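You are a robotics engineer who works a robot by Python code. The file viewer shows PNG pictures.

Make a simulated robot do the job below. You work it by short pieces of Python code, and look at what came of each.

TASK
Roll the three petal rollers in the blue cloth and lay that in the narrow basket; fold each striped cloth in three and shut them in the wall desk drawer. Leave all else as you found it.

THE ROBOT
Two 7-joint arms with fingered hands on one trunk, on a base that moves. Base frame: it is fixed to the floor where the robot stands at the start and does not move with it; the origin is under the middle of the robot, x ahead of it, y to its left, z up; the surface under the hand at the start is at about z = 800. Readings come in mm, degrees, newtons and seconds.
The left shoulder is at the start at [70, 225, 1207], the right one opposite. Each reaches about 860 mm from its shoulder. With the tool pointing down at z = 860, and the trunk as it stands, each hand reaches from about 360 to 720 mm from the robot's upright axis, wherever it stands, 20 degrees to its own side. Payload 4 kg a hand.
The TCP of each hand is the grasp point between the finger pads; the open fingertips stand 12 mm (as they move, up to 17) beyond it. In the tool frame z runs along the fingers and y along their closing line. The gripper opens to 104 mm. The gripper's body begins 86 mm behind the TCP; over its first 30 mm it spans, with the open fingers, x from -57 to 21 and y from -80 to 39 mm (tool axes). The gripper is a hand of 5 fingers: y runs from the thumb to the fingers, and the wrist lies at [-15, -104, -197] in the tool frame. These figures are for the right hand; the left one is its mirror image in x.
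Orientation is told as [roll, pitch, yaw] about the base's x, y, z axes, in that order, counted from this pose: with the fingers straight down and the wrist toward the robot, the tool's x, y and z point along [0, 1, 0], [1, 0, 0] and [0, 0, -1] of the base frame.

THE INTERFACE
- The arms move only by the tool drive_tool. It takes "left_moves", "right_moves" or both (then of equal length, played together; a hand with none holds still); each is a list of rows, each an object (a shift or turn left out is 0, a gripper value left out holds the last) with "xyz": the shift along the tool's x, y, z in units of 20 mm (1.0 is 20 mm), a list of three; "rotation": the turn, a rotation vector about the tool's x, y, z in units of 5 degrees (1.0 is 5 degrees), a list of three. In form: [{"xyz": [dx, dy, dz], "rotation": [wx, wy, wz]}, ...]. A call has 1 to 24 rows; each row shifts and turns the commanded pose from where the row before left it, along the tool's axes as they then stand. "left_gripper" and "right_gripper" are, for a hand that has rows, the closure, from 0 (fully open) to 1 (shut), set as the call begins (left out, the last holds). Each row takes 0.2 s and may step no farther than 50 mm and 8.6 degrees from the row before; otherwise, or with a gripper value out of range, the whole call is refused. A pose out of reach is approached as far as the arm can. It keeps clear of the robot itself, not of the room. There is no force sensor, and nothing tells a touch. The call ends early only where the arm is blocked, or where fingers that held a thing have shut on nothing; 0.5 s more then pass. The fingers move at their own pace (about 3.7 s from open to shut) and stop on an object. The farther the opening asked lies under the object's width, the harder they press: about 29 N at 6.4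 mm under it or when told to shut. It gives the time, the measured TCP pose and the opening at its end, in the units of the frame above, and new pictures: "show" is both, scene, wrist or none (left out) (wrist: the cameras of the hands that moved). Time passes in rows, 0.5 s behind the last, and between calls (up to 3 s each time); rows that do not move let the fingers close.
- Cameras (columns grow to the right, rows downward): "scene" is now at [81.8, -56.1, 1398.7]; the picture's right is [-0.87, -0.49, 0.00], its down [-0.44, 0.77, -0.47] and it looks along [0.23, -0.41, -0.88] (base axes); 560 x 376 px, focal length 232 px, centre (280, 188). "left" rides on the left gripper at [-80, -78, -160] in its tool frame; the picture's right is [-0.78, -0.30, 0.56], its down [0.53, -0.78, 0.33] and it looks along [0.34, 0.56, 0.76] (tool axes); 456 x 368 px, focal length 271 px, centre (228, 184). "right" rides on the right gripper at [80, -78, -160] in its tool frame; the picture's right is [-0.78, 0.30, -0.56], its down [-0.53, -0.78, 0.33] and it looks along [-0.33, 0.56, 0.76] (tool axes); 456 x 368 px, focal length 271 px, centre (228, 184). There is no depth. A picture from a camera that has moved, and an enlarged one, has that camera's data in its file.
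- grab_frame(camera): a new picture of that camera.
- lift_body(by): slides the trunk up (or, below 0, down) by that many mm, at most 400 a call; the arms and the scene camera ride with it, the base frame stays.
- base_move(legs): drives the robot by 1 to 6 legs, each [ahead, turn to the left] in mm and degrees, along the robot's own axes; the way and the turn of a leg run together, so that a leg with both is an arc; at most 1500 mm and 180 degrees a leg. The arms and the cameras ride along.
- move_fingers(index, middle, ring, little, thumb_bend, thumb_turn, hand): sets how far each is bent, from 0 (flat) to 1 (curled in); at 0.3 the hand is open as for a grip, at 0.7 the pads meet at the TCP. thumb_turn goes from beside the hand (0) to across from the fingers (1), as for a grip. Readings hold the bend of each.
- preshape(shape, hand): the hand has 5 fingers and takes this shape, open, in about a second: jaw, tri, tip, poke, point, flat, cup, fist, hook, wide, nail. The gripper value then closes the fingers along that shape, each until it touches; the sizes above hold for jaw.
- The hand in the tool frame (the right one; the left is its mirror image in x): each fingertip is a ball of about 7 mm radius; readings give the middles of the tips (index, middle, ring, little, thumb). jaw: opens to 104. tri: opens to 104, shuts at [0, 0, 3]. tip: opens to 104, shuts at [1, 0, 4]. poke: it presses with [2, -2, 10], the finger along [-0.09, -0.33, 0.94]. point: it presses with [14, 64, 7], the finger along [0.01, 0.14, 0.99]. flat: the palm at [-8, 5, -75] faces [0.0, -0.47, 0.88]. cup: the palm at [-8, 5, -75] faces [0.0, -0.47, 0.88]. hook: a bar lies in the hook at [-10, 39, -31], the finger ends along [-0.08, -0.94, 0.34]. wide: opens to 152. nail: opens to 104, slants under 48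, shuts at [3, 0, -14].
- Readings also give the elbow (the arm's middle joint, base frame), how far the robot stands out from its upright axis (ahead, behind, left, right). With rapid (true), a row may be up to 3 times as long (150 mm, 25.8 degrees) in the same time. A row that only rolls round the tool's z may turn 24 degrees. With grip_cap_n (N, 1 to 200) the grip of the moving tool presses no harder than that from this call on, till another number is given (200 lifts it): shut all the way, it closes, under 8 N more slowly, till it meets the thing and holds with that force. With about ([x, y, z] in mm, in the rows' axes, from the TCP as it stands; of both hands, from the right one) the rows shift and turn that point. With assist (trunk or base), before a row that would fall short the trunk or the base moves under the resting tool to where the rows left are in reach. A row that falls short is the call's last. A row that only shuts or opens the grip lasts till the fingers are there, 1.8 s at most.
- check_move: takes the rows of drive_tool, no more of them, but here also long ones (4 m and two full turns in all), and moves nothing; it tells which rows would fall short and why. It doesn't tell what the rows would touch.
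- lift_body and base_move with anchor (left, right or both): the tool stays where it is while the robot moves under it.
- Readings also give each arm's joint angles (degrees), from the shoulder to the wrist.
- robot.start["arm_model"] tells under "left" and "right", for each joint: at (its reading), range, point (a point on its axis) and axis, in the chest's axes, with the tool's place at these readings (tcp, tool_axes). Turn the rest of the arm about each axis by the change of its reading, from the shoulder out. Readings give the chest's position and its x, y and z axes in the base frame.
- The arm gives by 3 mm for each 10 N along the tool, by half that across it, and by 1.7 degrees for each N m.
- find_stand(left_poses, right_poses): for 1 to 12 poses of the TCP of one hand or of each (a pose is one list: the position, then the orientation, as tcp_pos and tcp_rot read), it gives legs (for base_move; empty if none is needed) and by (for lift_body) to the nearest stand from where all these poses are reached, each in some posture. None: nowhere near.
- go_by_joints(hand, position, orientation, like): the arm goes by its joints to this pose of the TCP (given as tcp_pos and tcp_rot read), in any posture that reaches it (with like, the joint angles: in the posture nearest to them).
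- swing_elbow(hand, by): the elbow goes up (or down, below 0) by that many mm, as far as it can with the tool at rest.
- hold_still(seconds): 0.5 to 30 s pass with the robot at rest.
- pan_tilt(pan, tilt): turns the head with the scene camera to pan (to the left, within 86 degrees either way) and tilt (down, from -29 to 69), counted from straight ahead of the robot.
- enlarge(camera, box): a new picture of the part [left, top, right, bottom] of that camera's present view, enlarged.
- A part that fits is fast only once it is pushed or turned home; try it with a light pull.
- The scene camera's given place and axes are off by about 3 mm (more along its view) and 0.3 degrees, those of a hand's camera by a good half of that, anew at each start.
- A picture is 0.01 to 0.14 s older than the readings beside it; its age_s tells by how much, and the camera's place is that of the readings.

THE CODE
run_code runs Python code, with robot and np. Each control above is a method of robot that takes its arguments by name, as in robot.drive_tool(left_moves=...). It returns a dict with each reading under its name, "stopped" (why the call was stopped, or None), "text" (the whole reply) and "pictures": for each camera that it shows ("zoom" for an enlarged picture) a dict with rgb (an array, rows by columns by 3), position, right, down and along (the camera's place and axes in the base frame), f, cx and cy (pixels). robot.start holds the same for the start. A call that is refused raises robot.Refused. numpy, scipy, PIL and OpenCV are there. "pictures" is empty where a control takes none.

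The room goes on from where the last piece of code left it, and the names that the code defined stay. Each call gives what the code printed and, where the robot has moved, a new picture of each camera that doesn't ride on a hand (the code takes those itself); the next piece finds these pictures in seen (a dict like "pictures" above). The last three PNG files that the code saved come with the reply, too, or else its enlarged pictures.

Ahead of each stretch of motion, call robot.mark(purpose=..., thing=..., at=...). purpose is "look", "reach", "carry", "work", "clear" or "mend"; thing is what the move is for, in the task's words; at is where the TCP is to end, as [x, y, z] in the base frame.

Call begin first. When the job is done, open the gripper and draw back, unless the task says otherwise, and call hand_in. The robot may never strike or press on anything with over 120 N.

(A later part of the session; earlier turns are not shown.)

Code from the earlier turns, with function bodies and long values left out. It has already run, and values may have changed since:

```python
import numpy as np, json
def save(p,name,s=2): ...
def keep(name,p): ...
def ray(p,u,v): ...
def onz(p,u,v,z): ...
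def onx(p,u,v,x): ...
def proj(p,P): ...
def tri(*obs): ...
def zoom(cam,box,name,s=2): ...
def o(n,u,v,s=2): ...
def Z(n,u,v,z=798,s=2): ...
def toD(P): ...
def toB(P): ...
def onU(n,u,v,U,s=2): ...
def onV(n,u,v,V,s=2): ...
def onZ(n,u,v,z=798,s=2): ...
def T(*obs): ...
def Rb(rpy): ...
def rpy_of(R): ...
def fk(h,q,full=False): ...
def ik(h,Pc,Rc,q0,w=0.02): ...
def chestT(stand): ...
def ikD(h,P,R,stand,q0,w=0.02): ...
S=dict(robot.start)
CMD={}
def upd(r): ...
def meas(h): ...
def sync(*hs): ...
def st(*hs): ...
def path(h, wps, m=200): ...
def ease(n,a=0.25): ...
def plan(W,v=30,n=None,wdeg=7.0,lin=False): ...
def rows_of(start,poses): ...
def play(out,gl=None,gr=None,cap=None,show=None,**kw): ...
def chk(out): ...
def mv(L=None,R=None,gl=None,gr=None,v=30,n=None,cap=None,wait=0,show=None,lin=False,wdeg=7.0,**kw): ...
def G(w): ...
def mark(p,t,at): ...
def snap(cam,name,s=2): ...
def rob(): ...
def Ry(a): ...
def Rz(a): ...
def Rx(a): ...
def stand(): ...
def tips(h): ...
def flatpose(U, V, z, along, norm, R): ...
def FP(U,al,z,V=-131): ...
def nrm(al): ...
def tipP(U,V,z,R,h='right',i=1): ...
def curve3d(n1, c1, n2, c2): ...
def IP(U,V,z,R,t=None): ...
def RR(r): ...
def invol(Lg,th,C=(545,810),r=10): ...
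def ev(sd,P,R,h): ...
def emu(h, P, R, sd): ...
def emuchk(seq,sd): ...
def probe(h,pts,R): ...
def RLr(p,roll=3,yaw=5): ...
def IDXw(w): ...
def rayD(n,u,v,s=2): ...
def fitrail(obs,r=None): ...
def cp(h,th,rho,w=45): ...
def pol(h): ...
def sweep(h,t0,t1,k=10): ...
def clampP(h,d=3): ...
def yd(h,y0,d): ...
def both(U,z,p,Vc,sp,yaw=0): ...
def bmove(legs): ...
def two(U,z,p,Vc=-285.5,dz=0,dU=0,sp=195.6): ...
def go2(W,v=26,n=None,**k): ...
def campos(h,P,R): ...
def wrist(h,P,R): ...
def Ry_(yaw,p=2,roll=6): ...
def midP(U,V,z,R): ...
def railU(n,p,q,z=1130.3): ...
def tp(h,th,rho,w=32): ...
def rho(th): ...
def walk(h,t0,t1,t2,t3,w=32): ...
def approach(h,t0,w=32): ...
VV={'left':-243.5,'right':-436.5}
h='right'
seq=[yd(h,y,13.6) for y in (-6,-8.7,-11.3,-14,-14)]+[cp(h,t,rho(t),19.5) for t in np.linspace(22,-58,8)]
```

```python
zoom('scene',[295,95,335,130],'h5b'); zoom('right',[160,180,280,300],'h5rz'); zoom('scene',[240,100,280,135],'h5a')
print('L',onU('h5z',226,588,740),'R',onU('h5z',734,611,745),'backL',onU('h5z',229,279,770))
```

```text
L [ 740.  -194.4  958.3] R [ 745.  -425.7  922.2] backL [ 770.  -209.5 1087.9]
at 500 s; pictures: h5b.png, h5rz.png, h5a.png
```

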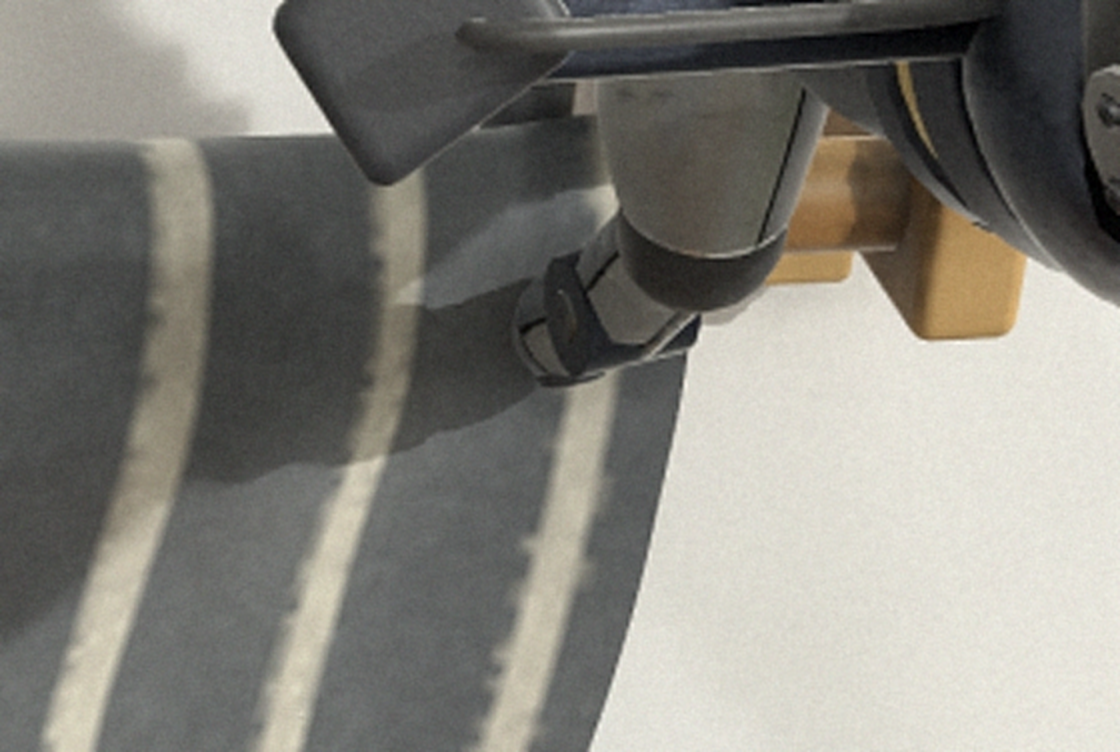

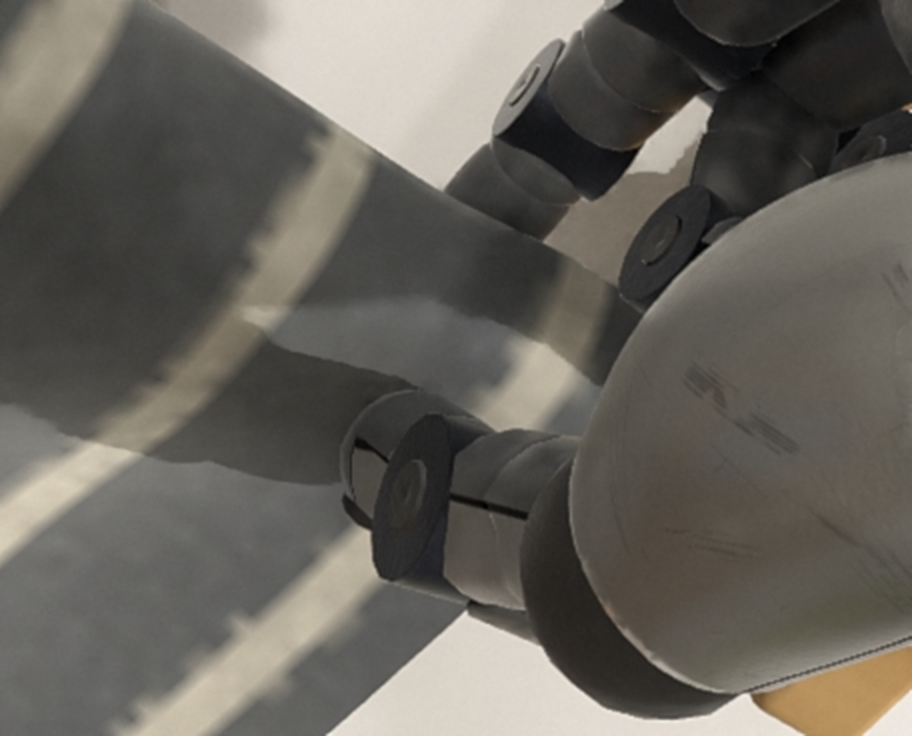

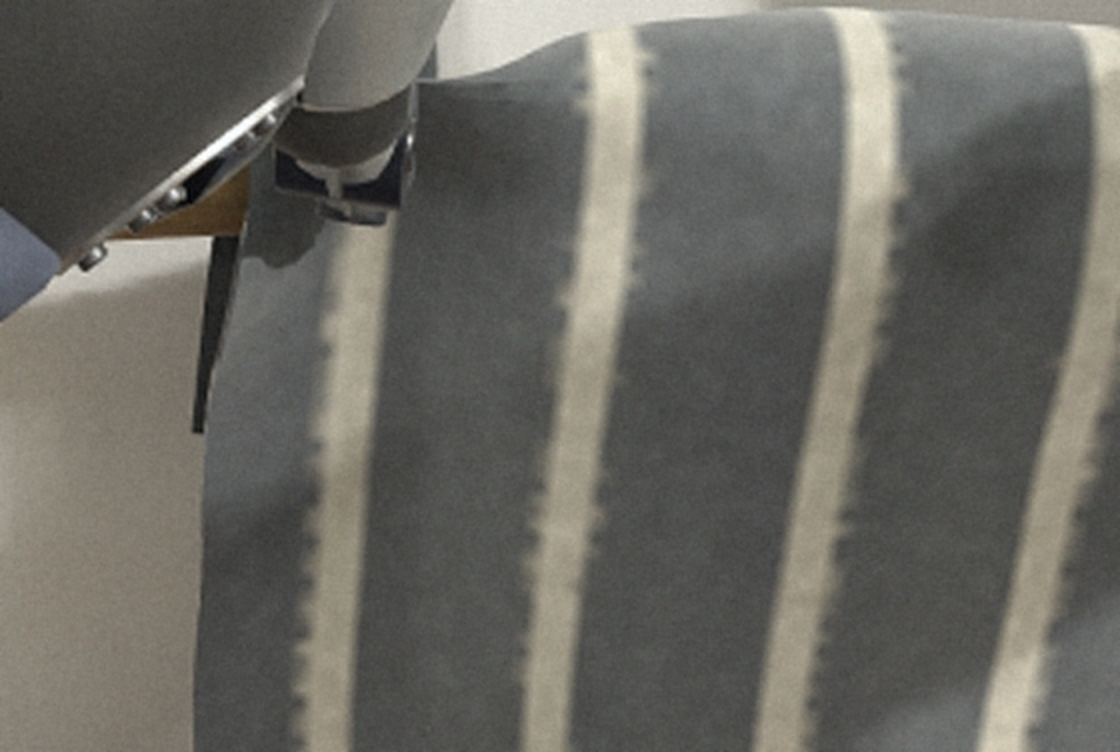

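```python
h='right'
seq=[(4.2,-1),(4.2,-1),(4.4,2),(5.1,5),(6.3,7.5),(6.3,7.5),(-6.3,7.5),(-6.3,7.5),(-5.1,5),(-4.6,2),(-4.5,-1)]
play({h:[yd(h,*s) for s in seq]}); print(pol(h),S[h+'_fingertips'][0],S[h+'_fingertips'][4])
zoom('scene',[295,95,335,130],'h6b'); zoom('scene',[230,85,340,180],'h6z')
```

```text
(np.float64(-62.8), np.float64(15.7), np.float64(-435.8)) [0.0, 18.9, 4.2] [0.8, -15.9, 2.9]
at 503 s; pictures: scene, h6b.png, h6z.png
```

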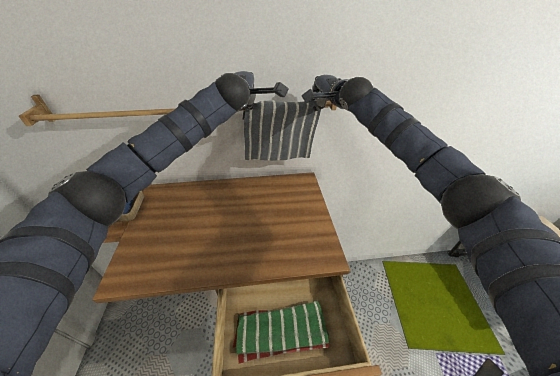

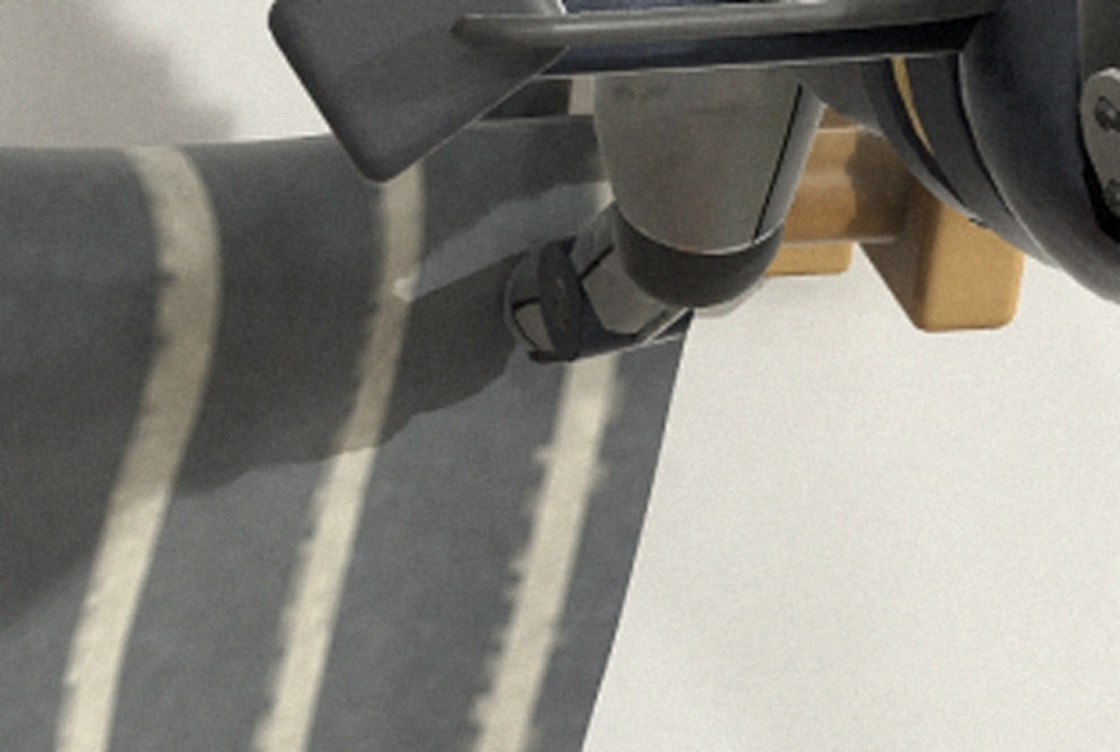

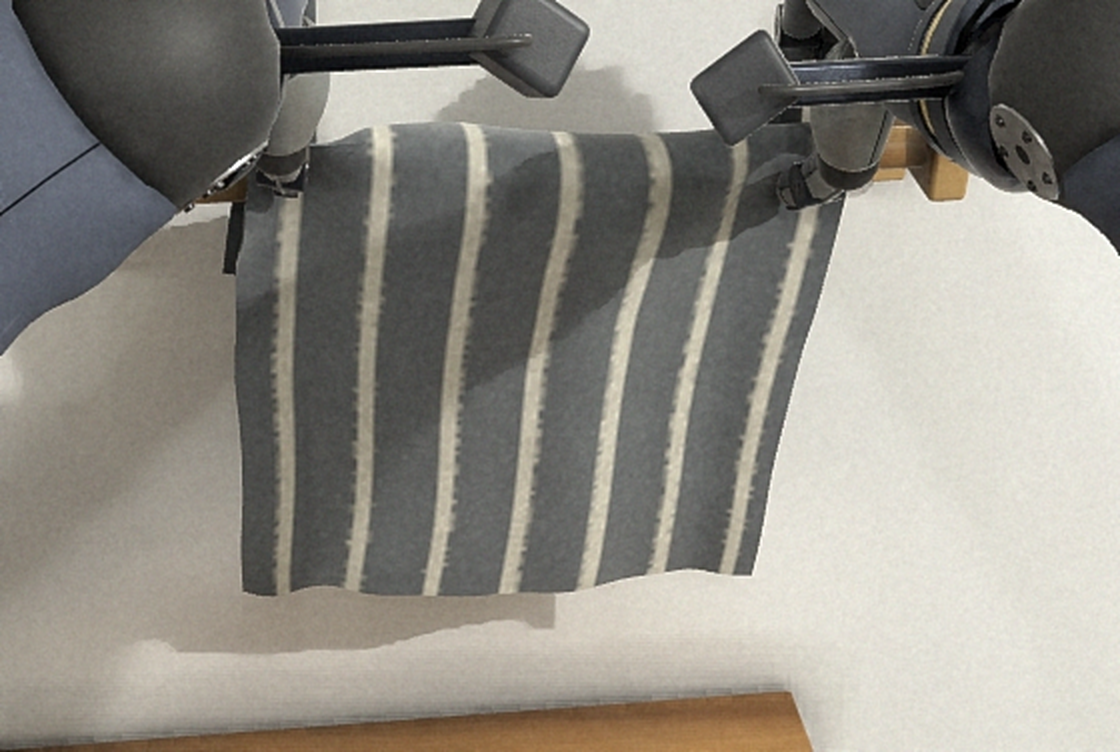

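```python
mv(R=[yd('right',-1.0,0.0)],gr=1,cap=12,n=3,wait=1); st('right'); print(pol(h),S[h+'_fingertips'][0],S[h+'_fingertips'][4])
P,R=meas('right'); print('err in tool',R.T@(P-CMD['right'][0]))
zoom('scene',[295,95,335,130],'h7b'); zoom('right',[160,180,280,300],'h7rz')
```

```text
right P [ 755.4 -437.7 1131.1] rpy [  3.6 -35.    2.9] err [ 0.6 -0.8 -1.5] w 14.6 q [ 80.  18. -61.  54.  38. -37.  33.] elb [ 275.7 -580.  1161. ]
t 507.7 stopped None chest [ -70.5 -226.7 1206.4]
(np.float64(-64.3), np.float64(13.3), np.float64(-435.4)) [1.3, 14.5, 4.2] [-0.6, -15.3, 2.7]
err in tool [-0.9 -0.4  1.5]
at 508 s; pictures: scene, h7b.png, h7rz.png
```

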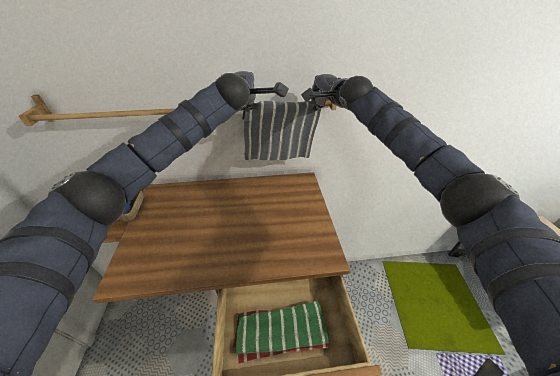

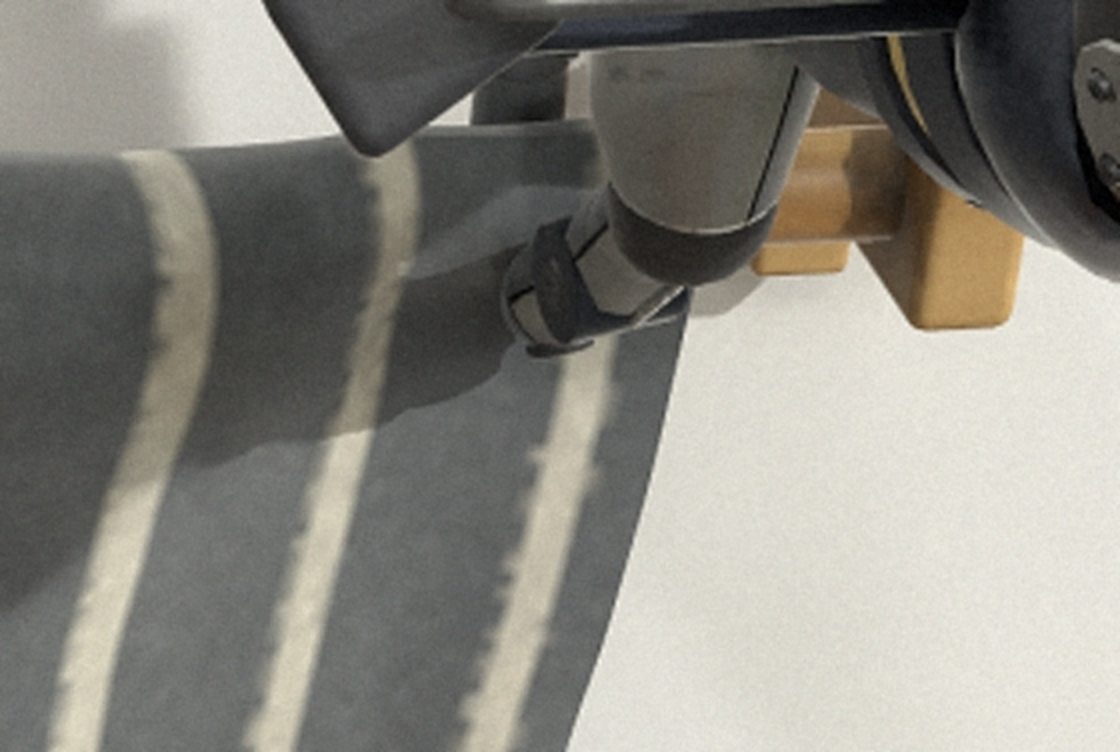

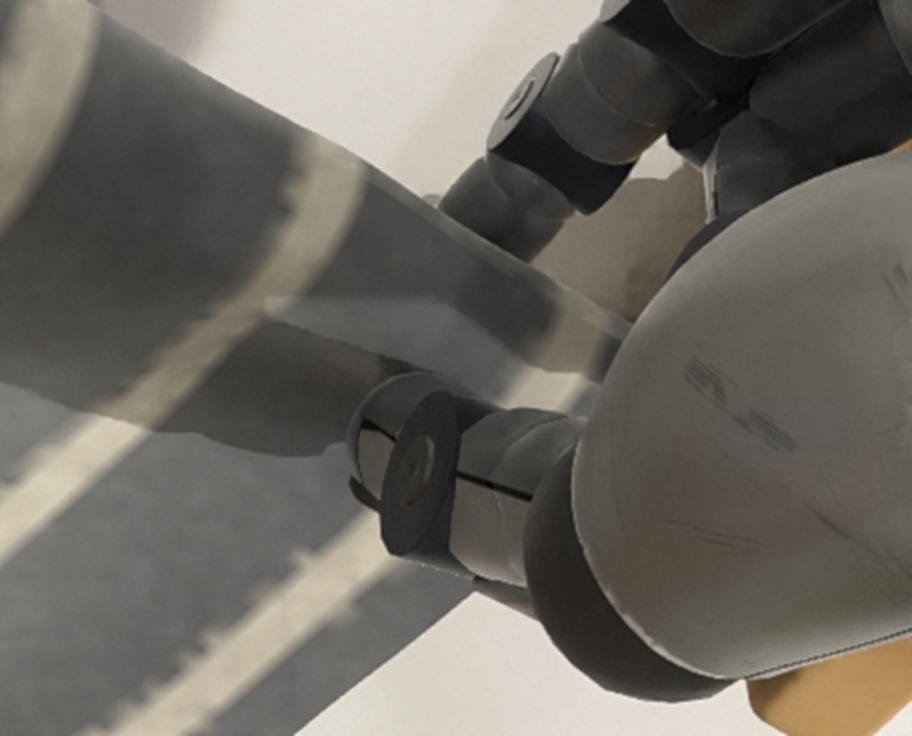

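```python
mark('mend','grey striped cloth (gather the ridge again)',(743,-439,1151))
play({h:[yd(h,y,d) for y,d in [(-0.7,2.5),(-0.3,5),(0,7),(0.3,9),(0.6,10.5),(1,12),(1.3,13.2),(1.6,14.4),(1.8,15.6),(1.5,17.2),(0.8,19.4),(0,22)]]}); st()
print(S[h+'_fingertips'][0],S[h+'_fingertips'][4])
zoom('right',[170,200,270,280],'h8rz'); snap('right','h8r'); zoom('scene',[230,85,340,180],'h8z')
```

```text
left P [ 743.5 -242.  1150.6] rpy [ -3.6 -35.2  -2.8] err [ 0.8 -0.9 -0.5] w 0.0 q [ 81.  16. -64.  66.  17. -58.  58.] elb [ 351.9   20.9 1164. ]
right P [ 744.  -439.3 1150.7] rpy [  3.6 -35.2   3. ] err [ 1.  -0.4 -0.4] w 7.6 q [ 81.  20. -60.  59.  38. -40.  34.] elb [ 271.2 -591.9 1166. ]
t 511.3 stopped None chest [ -70.5 -226.4 1206.4]
[1.9, 6.4, 2.2] [0.0, -7.6, 2.9]
at 512 s; pictures: scene, h8rz.png, h8r.png, h8z.png
```

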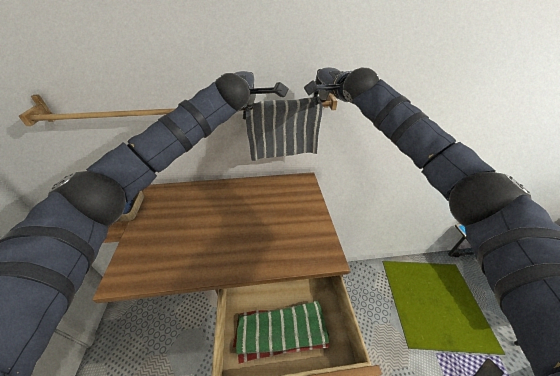

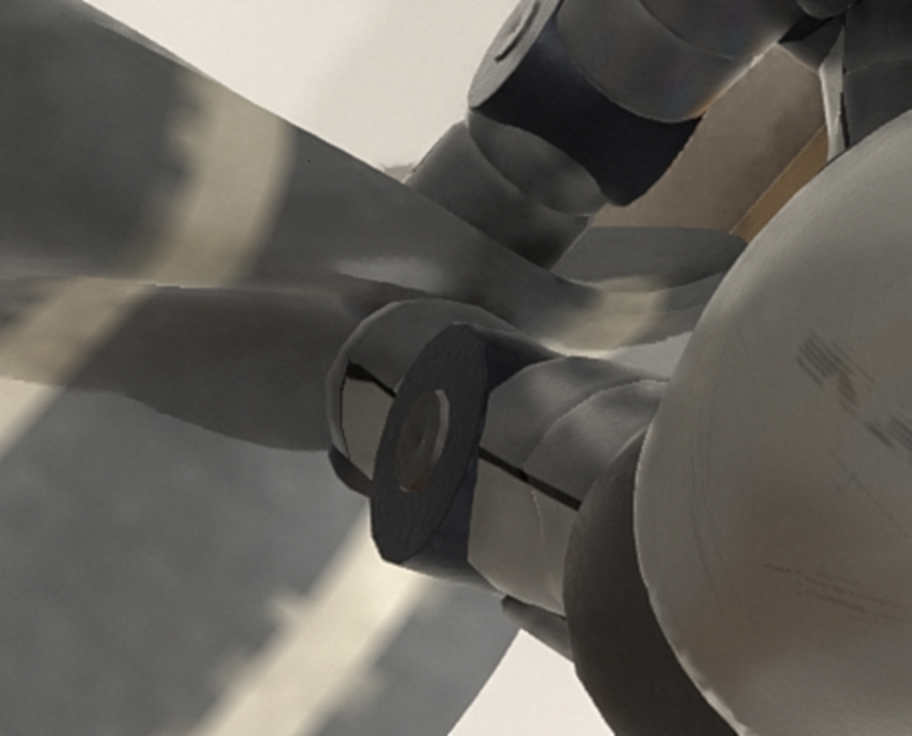

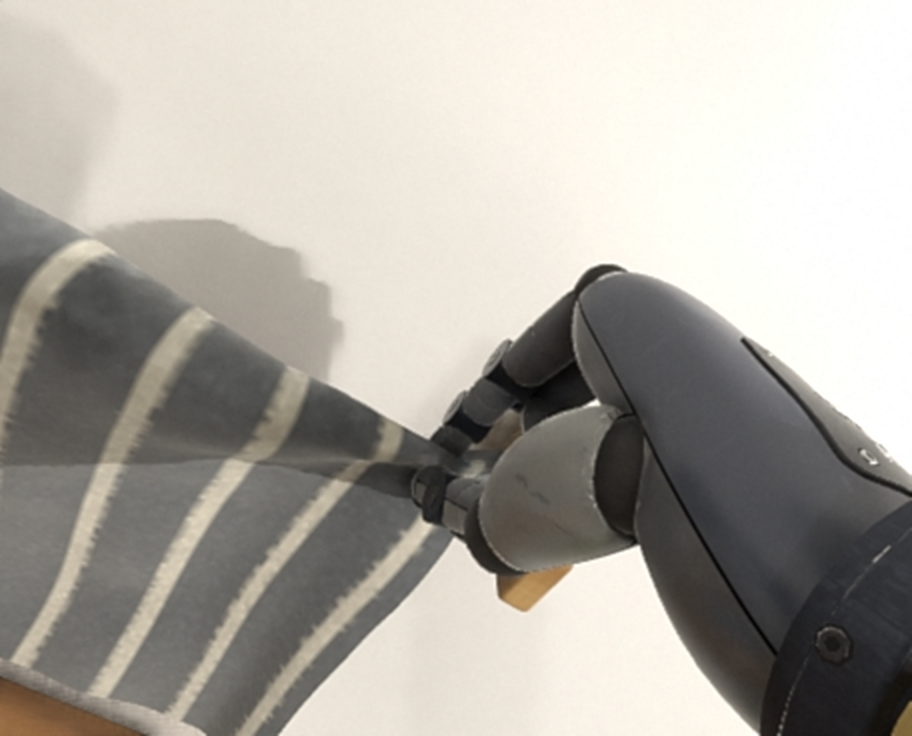

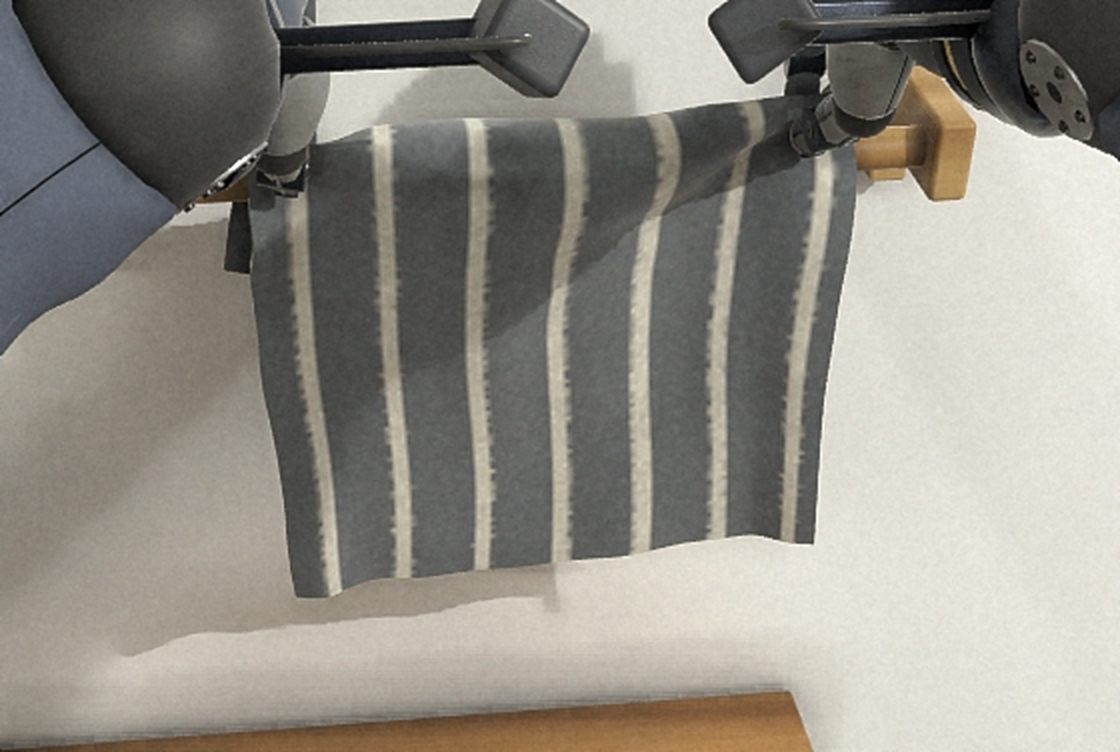

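```python
snap('left','h8l')
print('L',onU('h8z',296,597,742),'R',onU('h8z',814,544,742),'s4',onU('h8z',561,563,745))
print('s4',T(o('h8r',20,663),o('h8z',561,563)),'s5',T(o('h8r',98,696),o('h8z',638,553)),'s6',T(o('h8r',174,716),o('h8z',715,539)))
print('backL',onU('h8z',224,271,775))
```

```text
L [ 742.  -224.5  948. ] R [ 742.  -459.3  957.1] s4 [ 745.  -343.9  954.3]
s4 (array([ 758.4, -346.6,  944.7]), [0.7, 0.8]) s5 (array([ 755.6, -382.7,  948.9]), [1.8, 1.9]) s6 (array([ 757.2, -418.2,  953. ]), [1.3, 1.4])
backL [ 775.  -207.8 1087.6]
at 515 s; pictures: h8l.png
```

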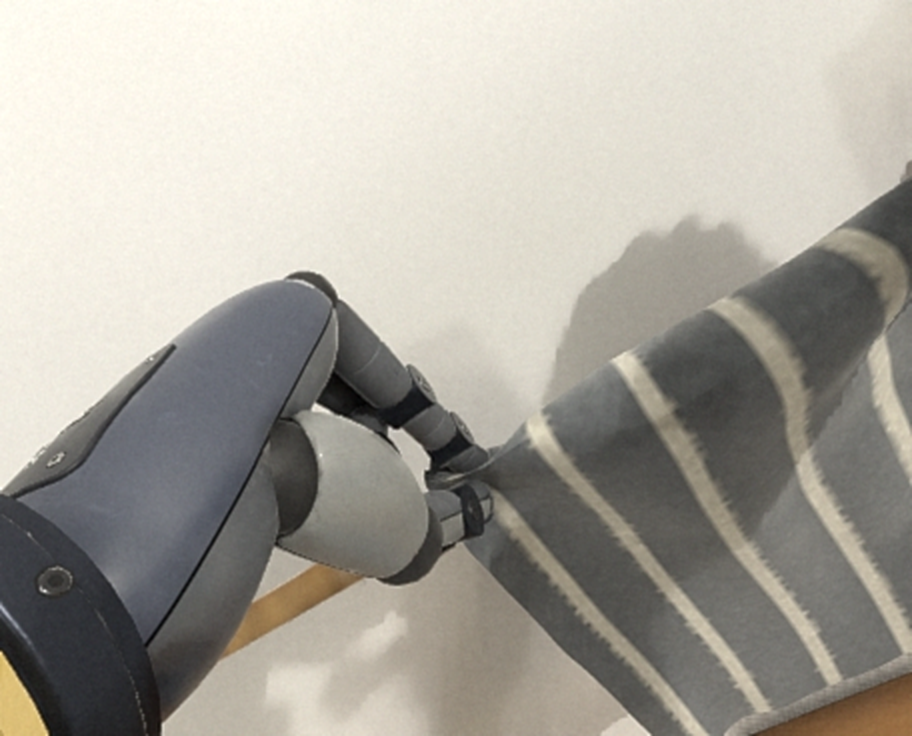

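```python
sp=float(np.linalg.norm(CMD['left'][0]-CMD['right'][0])); Vc=float((CMD['left'][0][1]+CMD['right'][0][1])/2); print(sp,Vc)
Dst=(-178.3,-220.3,0.5,1207)
e=both(410,1085,-5,-280,sp); E=(emu('left',*e[0],Dst),emu('right',*e[1],Dst)); mid=(E[0][0]+E[1][0])/2; print(mid)
W=[both(722,1180,-30,Vc,sp),both(685,1196,-24,Vc,sp),both(630,1180,-15,Vc-3,sp,-1.5),both(570,1135,-10,(Vc+mid[1])/2-2,sp,-4.5),E]
out=plan({'left':[w[0] for w in W],'right':[w[1] for w in W]},v=26); t=chk(out)['text']; print(len(out['left']),t[:60])
if 'short' not in t:
    mark('carry','grey striped cloth',(410,-280,1085))
    r=play(out); st()
    snap('left','h9l'); snap('right','h9r'); zoom('scene',[220,140,370,240],'h9z')
```

```text
197.73267443893664 -340.0
[ 505.2 -361.4 1084.4]
15 every row is in reach
left fingertips at the last pose, as n
left P [ 518.8 -263.7 1083.9] rpy [ -3.   -5.1 -12.1] err [ 0.8 -0.3 -0.5] w 0.0 q [ 76.  23. -61. 102.  43. -94.  60.] elb [ 341.6   61.2 1141. ]
right P [ 493.3 -460.1 1084.5] rpy [ 3.2 -5.4 -2.6] err [ 0.8 -0.7  0.1] w 7.3 q [ 76.  45. -61. 109.  54. -84.  54.] elb [ 186.  -705.3 1159. ]
t 521.8 stopped None chest [ -70.4 -226.5 1207.7]
at 523 s; pictures: scene, h9l.png, h9r.png, h9z.png
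```

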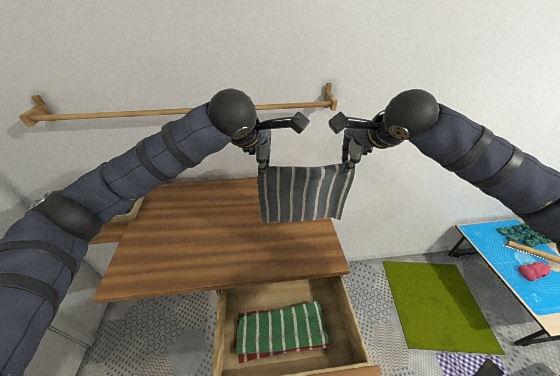

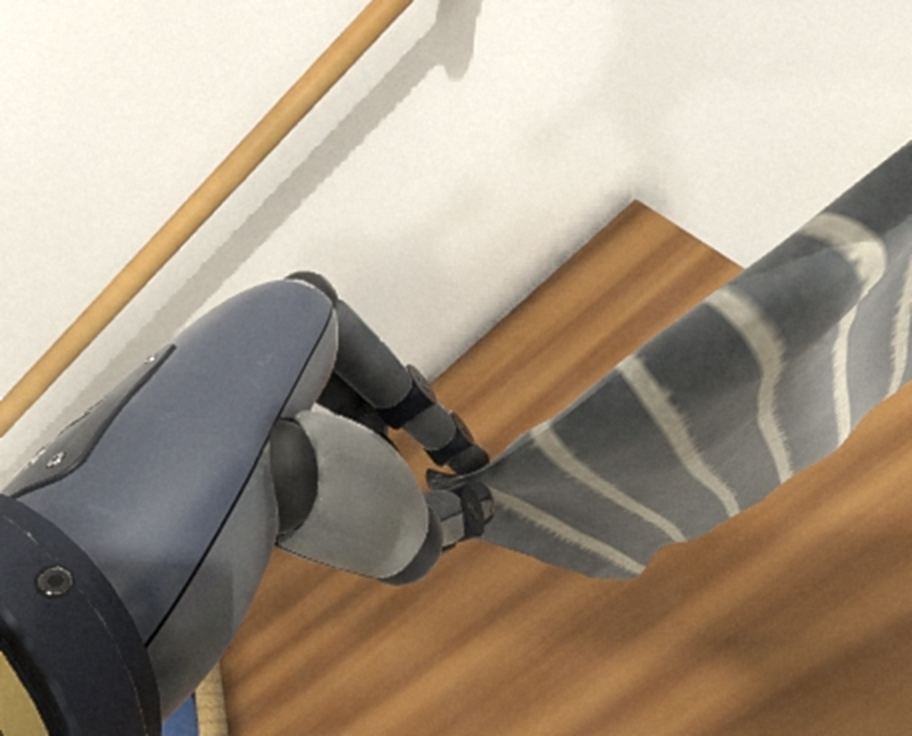

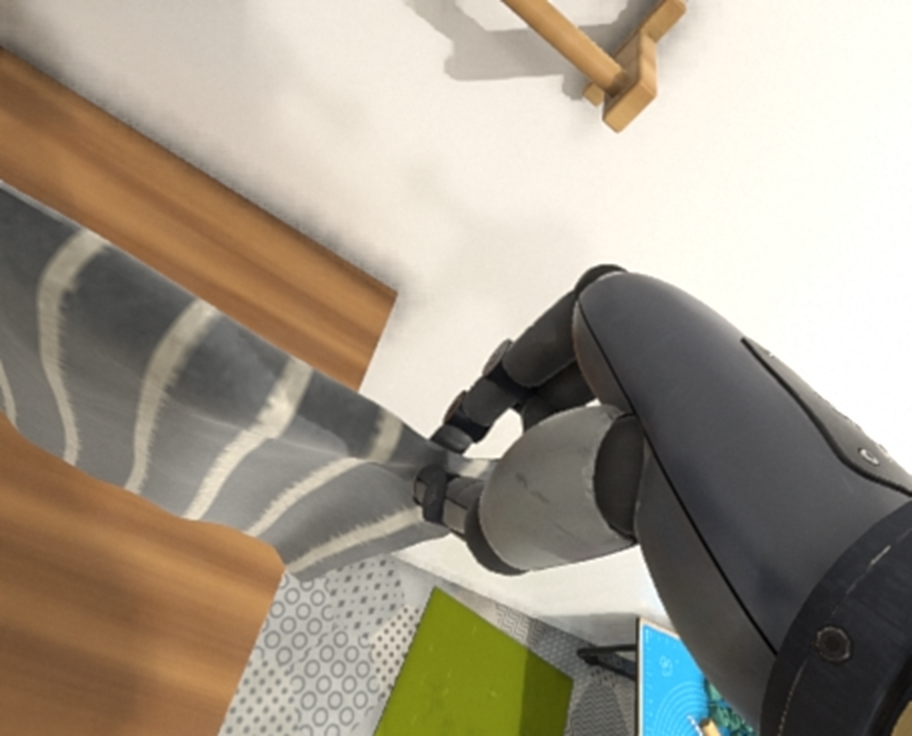

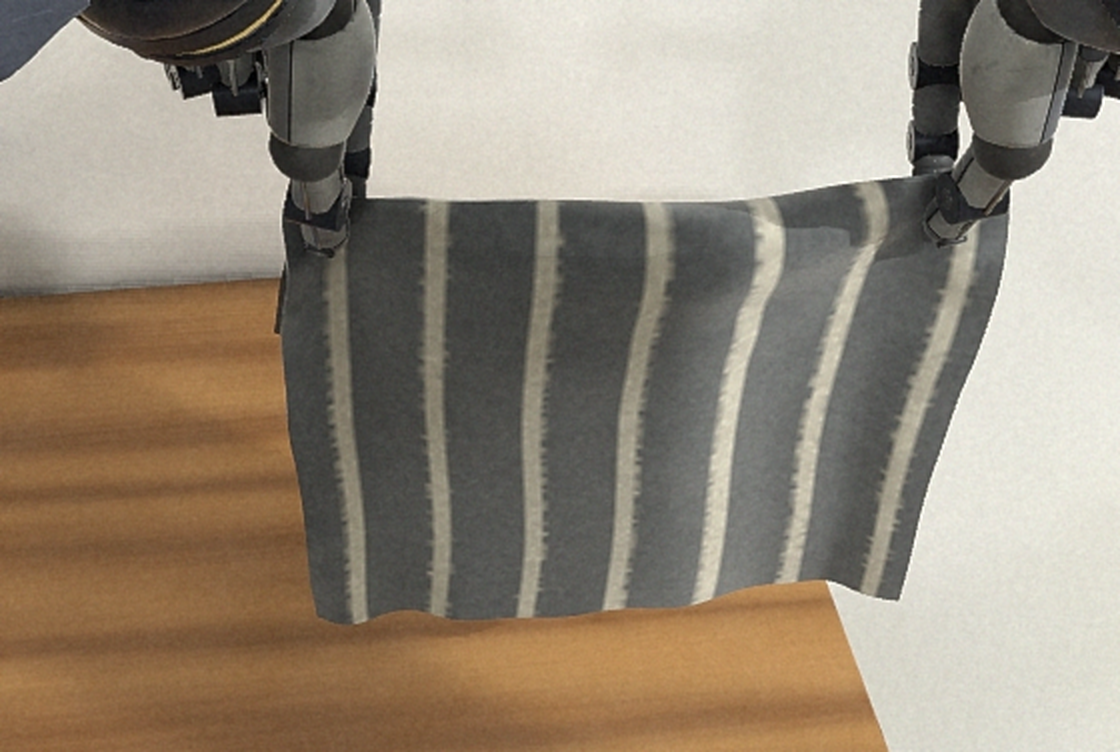

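```python
print('short flap L corner',[onU('h9z',275,333,U) for U in (520,535,550,565)])
bmove([[-108,7.4]]); st(); robot.grab_frame(camera='scene')
snap('left','i0l'); snap('right','i0r'); zoom('scene',[240,150,370,240],'i0z')
```

```text
short flap L corner [array([ 520. , -237.6, 1029.1]), array([ 535. , -237.4, 1016.1]), array([ 550. , -237.3, 1003. ]), array([ 565. , -237.1,  990. ])]
None [-178.6 -219.3    0.6 1207.7]
left P [ 410.5 -180.9 1083.4] rpy [-2.9 -5.1 -4.8] err [ 0.9 -0.2 -0.5] w 0.0 q [ 76.  23. -61. 102.  43. -94.  60.] elb [ 192.   119.4 1140. ]
right P [ 410.3 -378.8 1083.2] rpy [ 3.2 -5.3  4.7] err [ 0.9 -0.6  0.1] w 7.3 q [ 76.  44. -61. 109.  54. -84.  54.] elb [ 135.6 -661.  1159. ]
t 527.6 stopped None chest [-178.6 -219.3 1207.7]
at 529 s; pictures: scene, i0l.png, i0r.png, i0z.png
```

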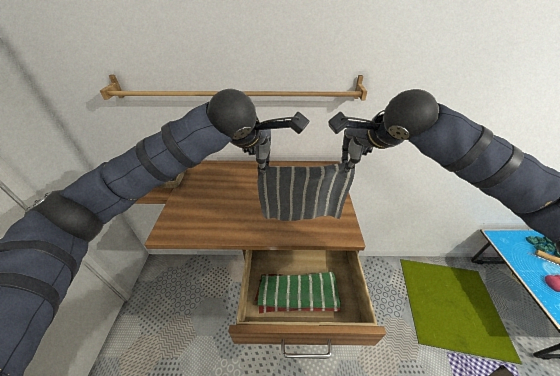

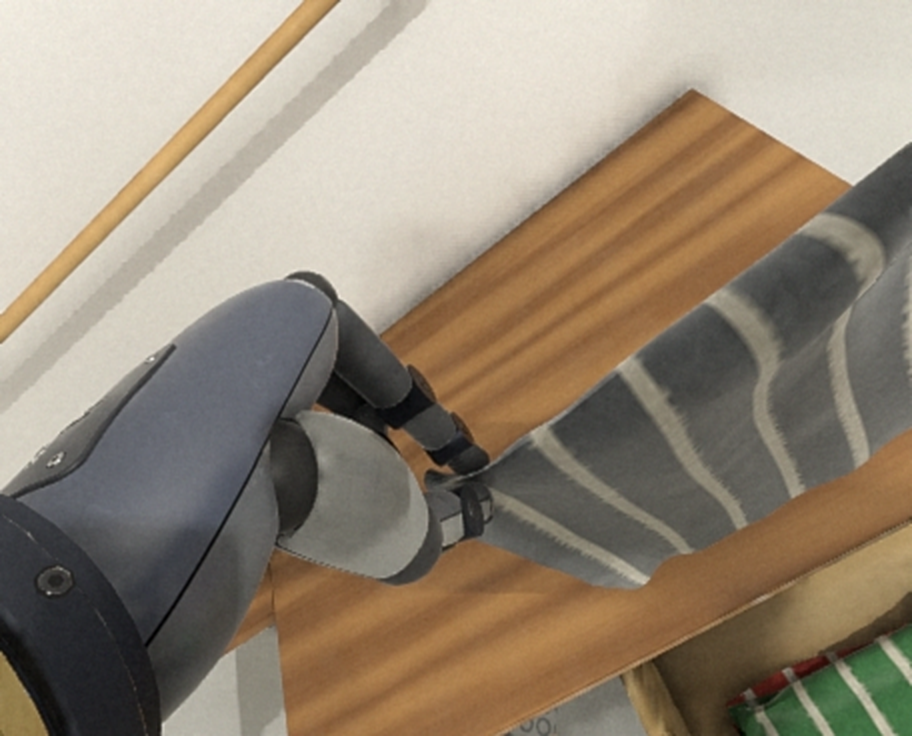

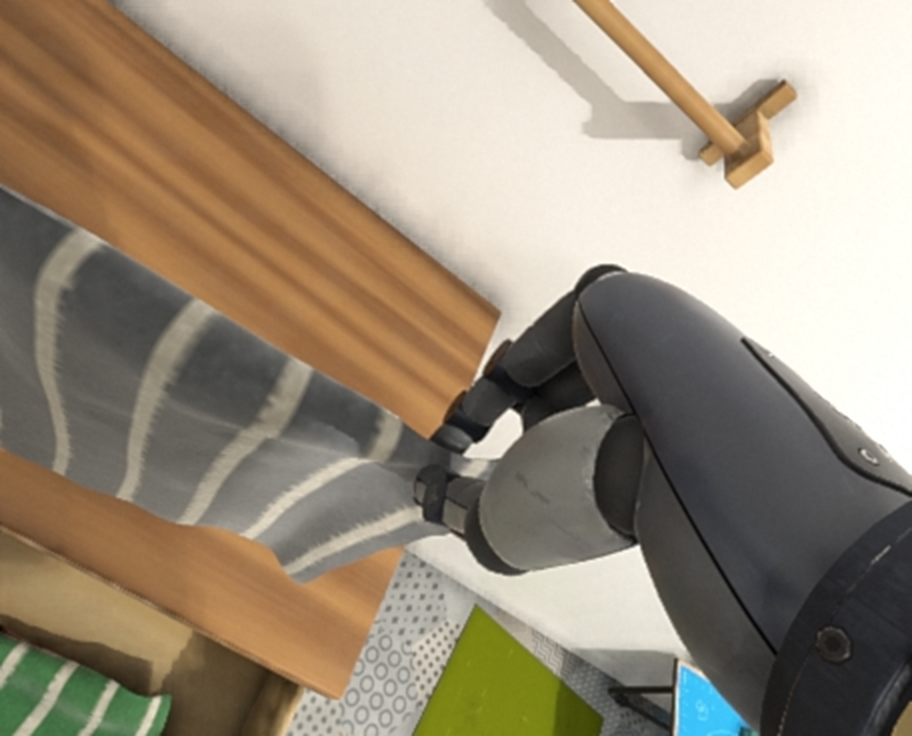

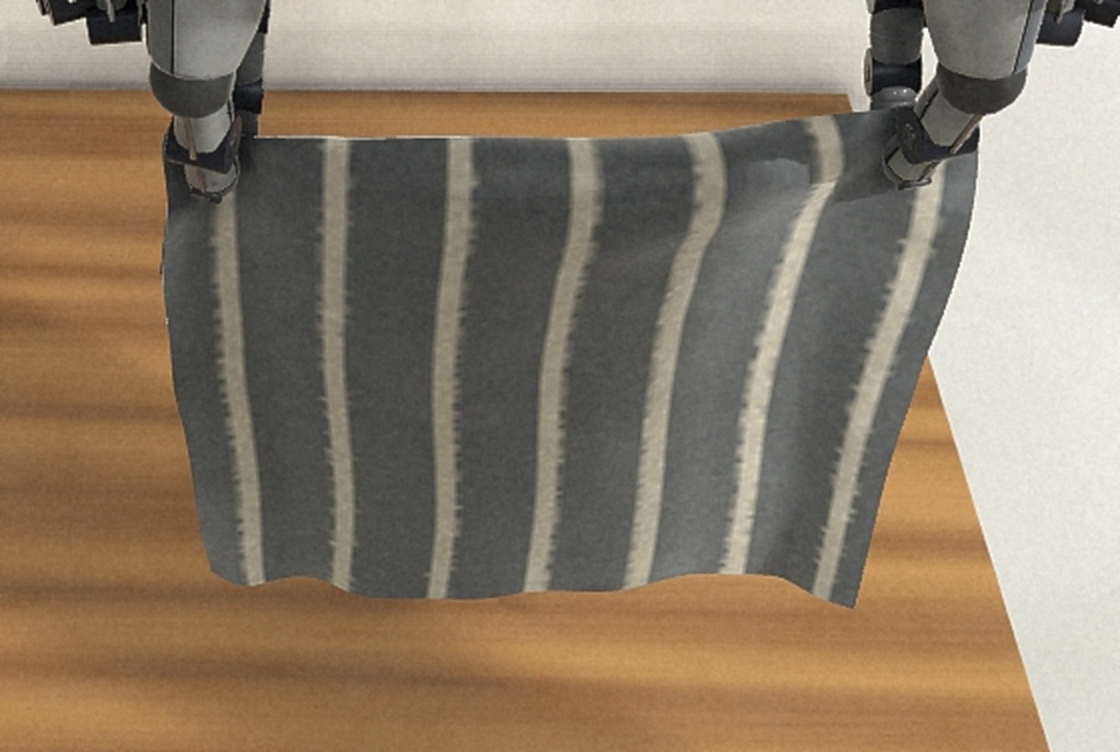

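```python
print('L',T(o('i0z',212,571),o('i0l',594,585)))
print('s1',T(o('i0z',253,585),o('i0l',642,584)))
print('s2',T(o('i0z',342,592),o('i0l',685,553)))
print('s3',T(o('i0z',437,598),o('i0l',741,527),o('i0r',60,473)))
print('s4',T(o('i0z',537,592),o('i0l',797,495),o('i0r',125,498)))
print('s5',T(o('i0z',635,587),o('i0l',860,463),o('i0r',186,523)))
print('s6',T(o('i0z',733,573),o('i0r',252,536)))
print('R',T(o('i0z',855,607),o('i0r',302,583)))
zoom('scene',[220,235,400,356],'i0d')
```

```text
L (array([ 404. , -160.8,  901.6]), [8.4, 5.0])
s1 (array([ 393.3, -181.2,  903.2]), [0.1, 0.0])
s2 (array([ 398.7, -211.3,  893.4]), [1.3, 0.8])
s3 (array([ 397.1, -247.1,  889.5]), [2.9, 2.4, 4.1])
s4 (array([ 399.2, -281.9,  891. ]), [2.1, 3.1, 3.5])
s5 (array([ 399.8, -316.6,  893.6]), [2.0, 4.9, 4.8])
s6 (array([ 419.2, -356.3,  880.2]), [1.8, 1.0])
R (array([ 412.2, -401.3,  870. ]), [1.6, 0.9])
at 532 s; pictures: i0d.png
```

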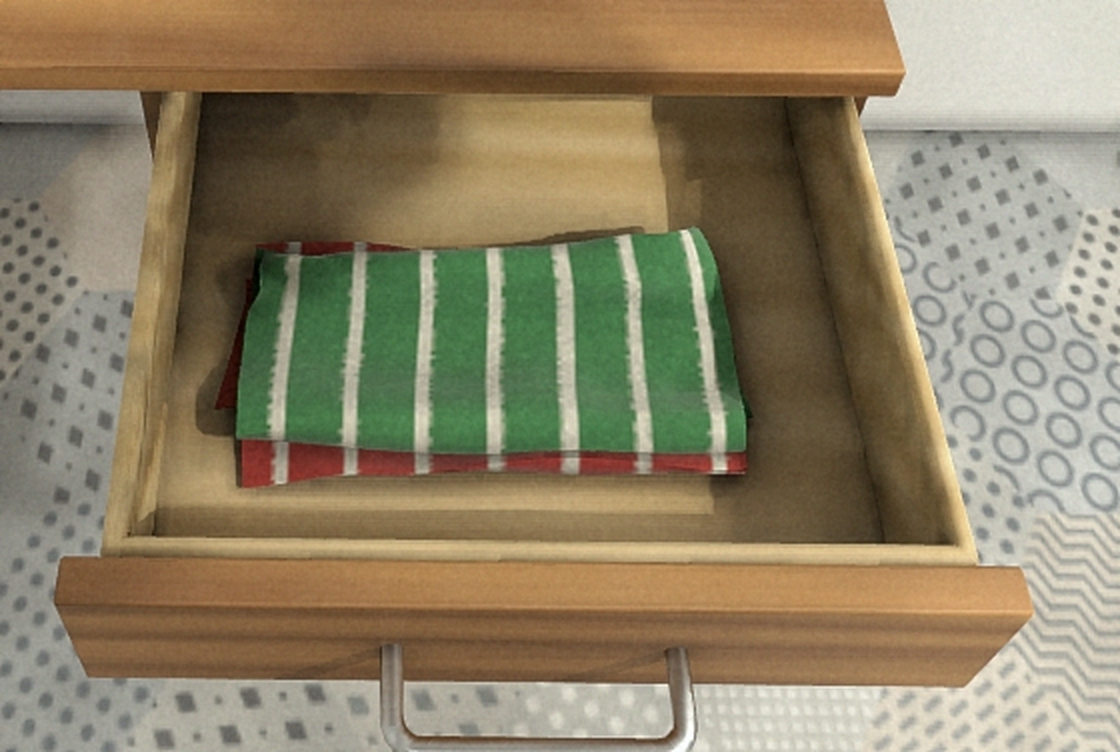

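```python
for p in [(236,438),(495,452),(745,452),(697,228),(493,249),(260,250),(242,487),(746,473)]: print(p,onZ('i0d',*p,697))
for p in [(56,602),(1031,612)]: print('front panel',onZ('i0d',*p,774))
print('desk edge',onZ('i0d',905,72,800),onZ('i0d',100,65,800))
snap('left','i1l'); snap('right','i1r'); zoom('scene',[240,150,370,240],'i1z')
```

```text
(236, 438) [ 234.5 -150.   697. ]
(495, 452) [ 228.9 -274.7  697. ]
(745, 452) [ 229.7 -394.6  697. ]
(697, 228) [ 344.2 -389.9  697. ]
(493, 249) [ 331.6 -279.4  697. ]
(260, 250) [ 330.2 -155.4  697. ]
(242, 487) [ 212.4 -154.6  697. ]
(746, 473) [ 220.2 -393.4  697. ]
front panel [141.8 -90.2 774. ]
front panel [ 140.8 -478.7  774. ]
desk edge [ 373.9 -484.3  800. ] [375.5 -76.6 800. ]
at 536 s; pictures: i1l.png, i1r.png, i1z.png
```

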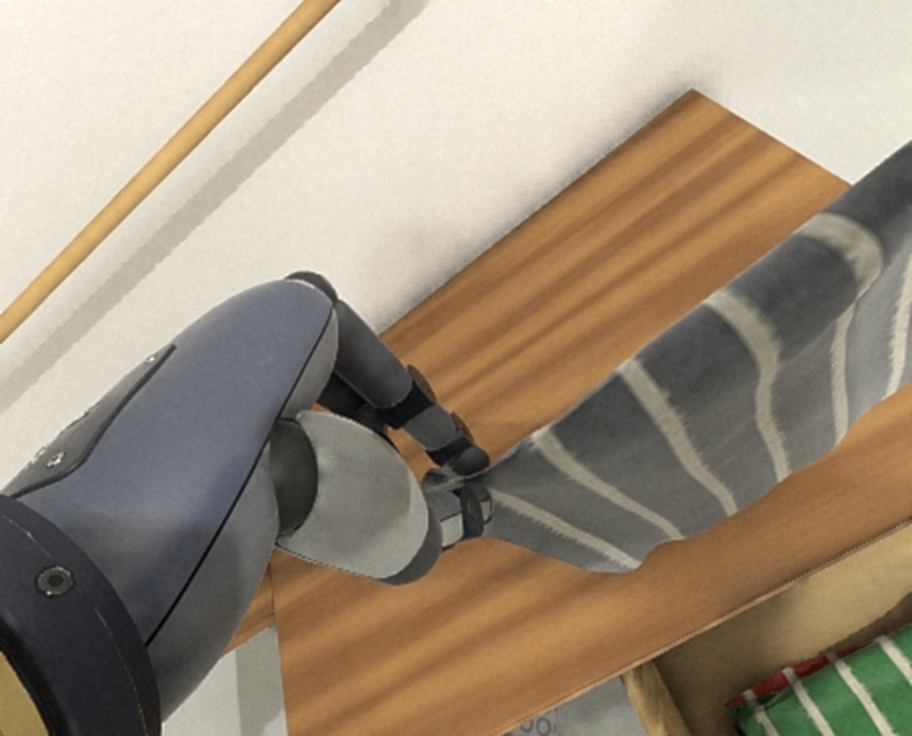

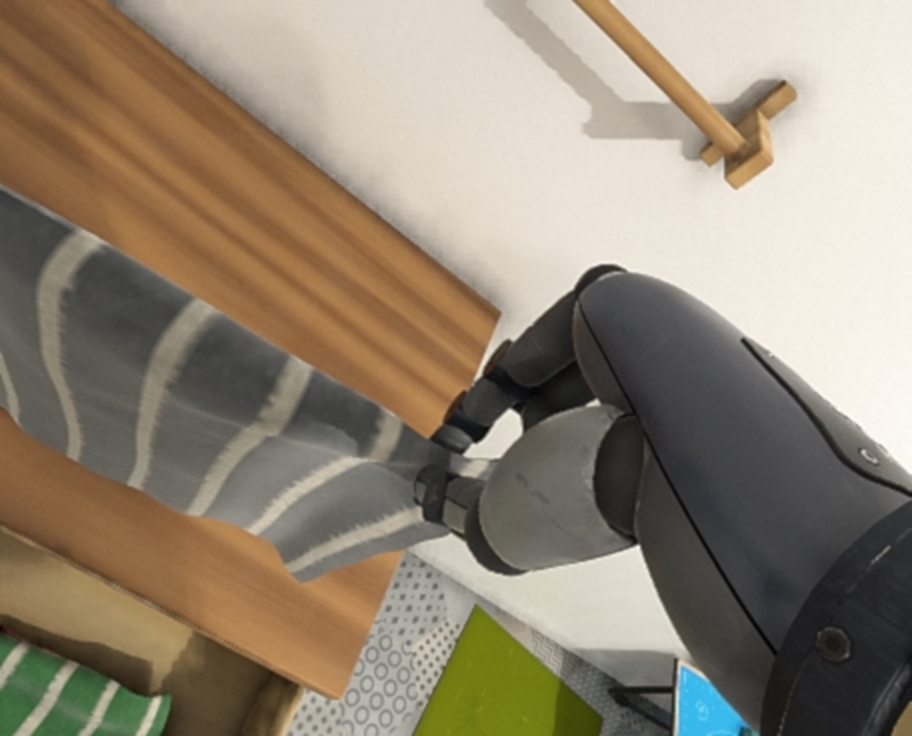

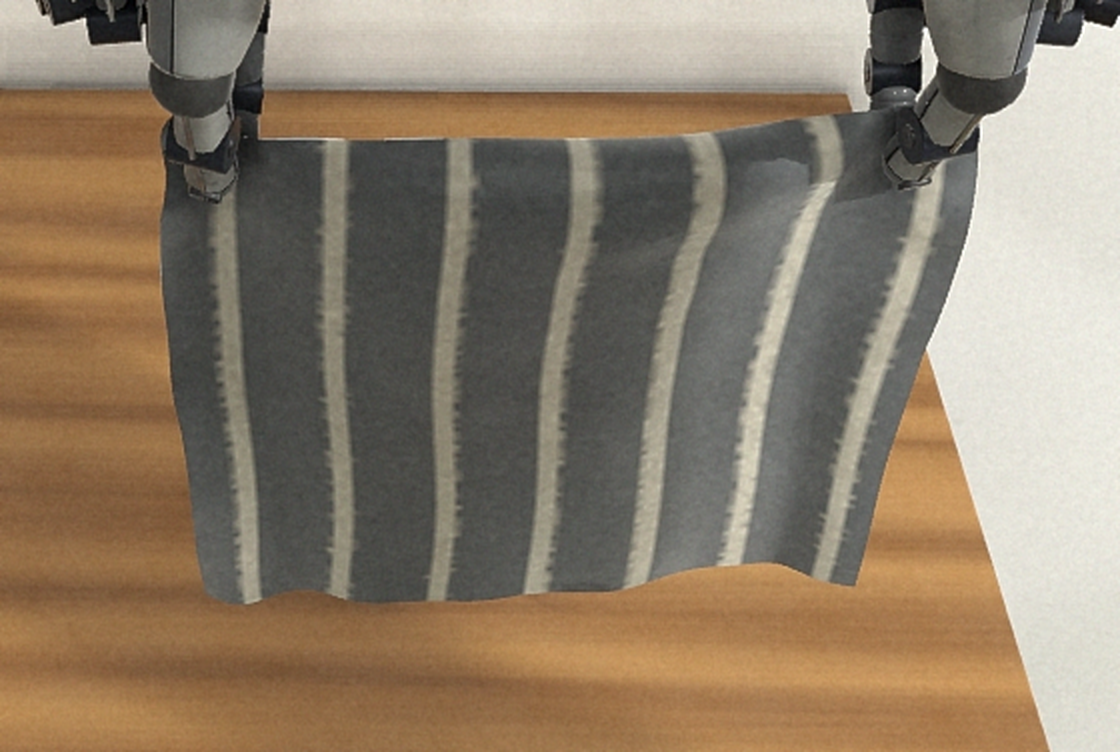

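```python
print('L',T(o('i1z',205,596),o('i1l',589,570)))
print('s1',T(o('i1z',250,602),o('i1l',633,568)))
print('s2',T(o('i1z',340,598),o('i1l',677,539)))
print('s3',T(o('i1z',437,601),o('i1l',731,513),o('i1r',74,460)))
print('s4',T(o('i1z',537,593),o('i1l',781,479),o('i1r',135,487)))
print('s5',T(o('i1z',635,586),o('i1l',840,440),o('i1r',195,514)))
print('s6',T(o('i1z',730,565),o('i1r',254,532)))
print('R',T(o('i1z',855,586),o('i1r',301,582)))
```

```text
L (array([ 423.6, -154.1,  865.3]), [9.8, 5.5])
s1 (array([ 411.2, -176.9,  873. ]), [2.1, 1.2])
s2 (array([ 413.5, -210. ,  872.4]), [1.8, 1.0])
s3 (array([ 410.2, -246.6,  873.3]), [1.1, 1.9, 2.2])
s4 (array([ 412.9, -282.2,  874.9]), [1.8, 2.7, 1.9])
s5 (array([ 415.5, -319.5,  876. ]), [1.1, 1.5, 1.6])
s6 (array([ 421.4, -355.5,  882. ]), [2.0, 1.2])
R (array([ 407.7, -396.9,  887.1]), [0.7, 0.4])
at 536 s; pictures: none, as the robot has not moved
```

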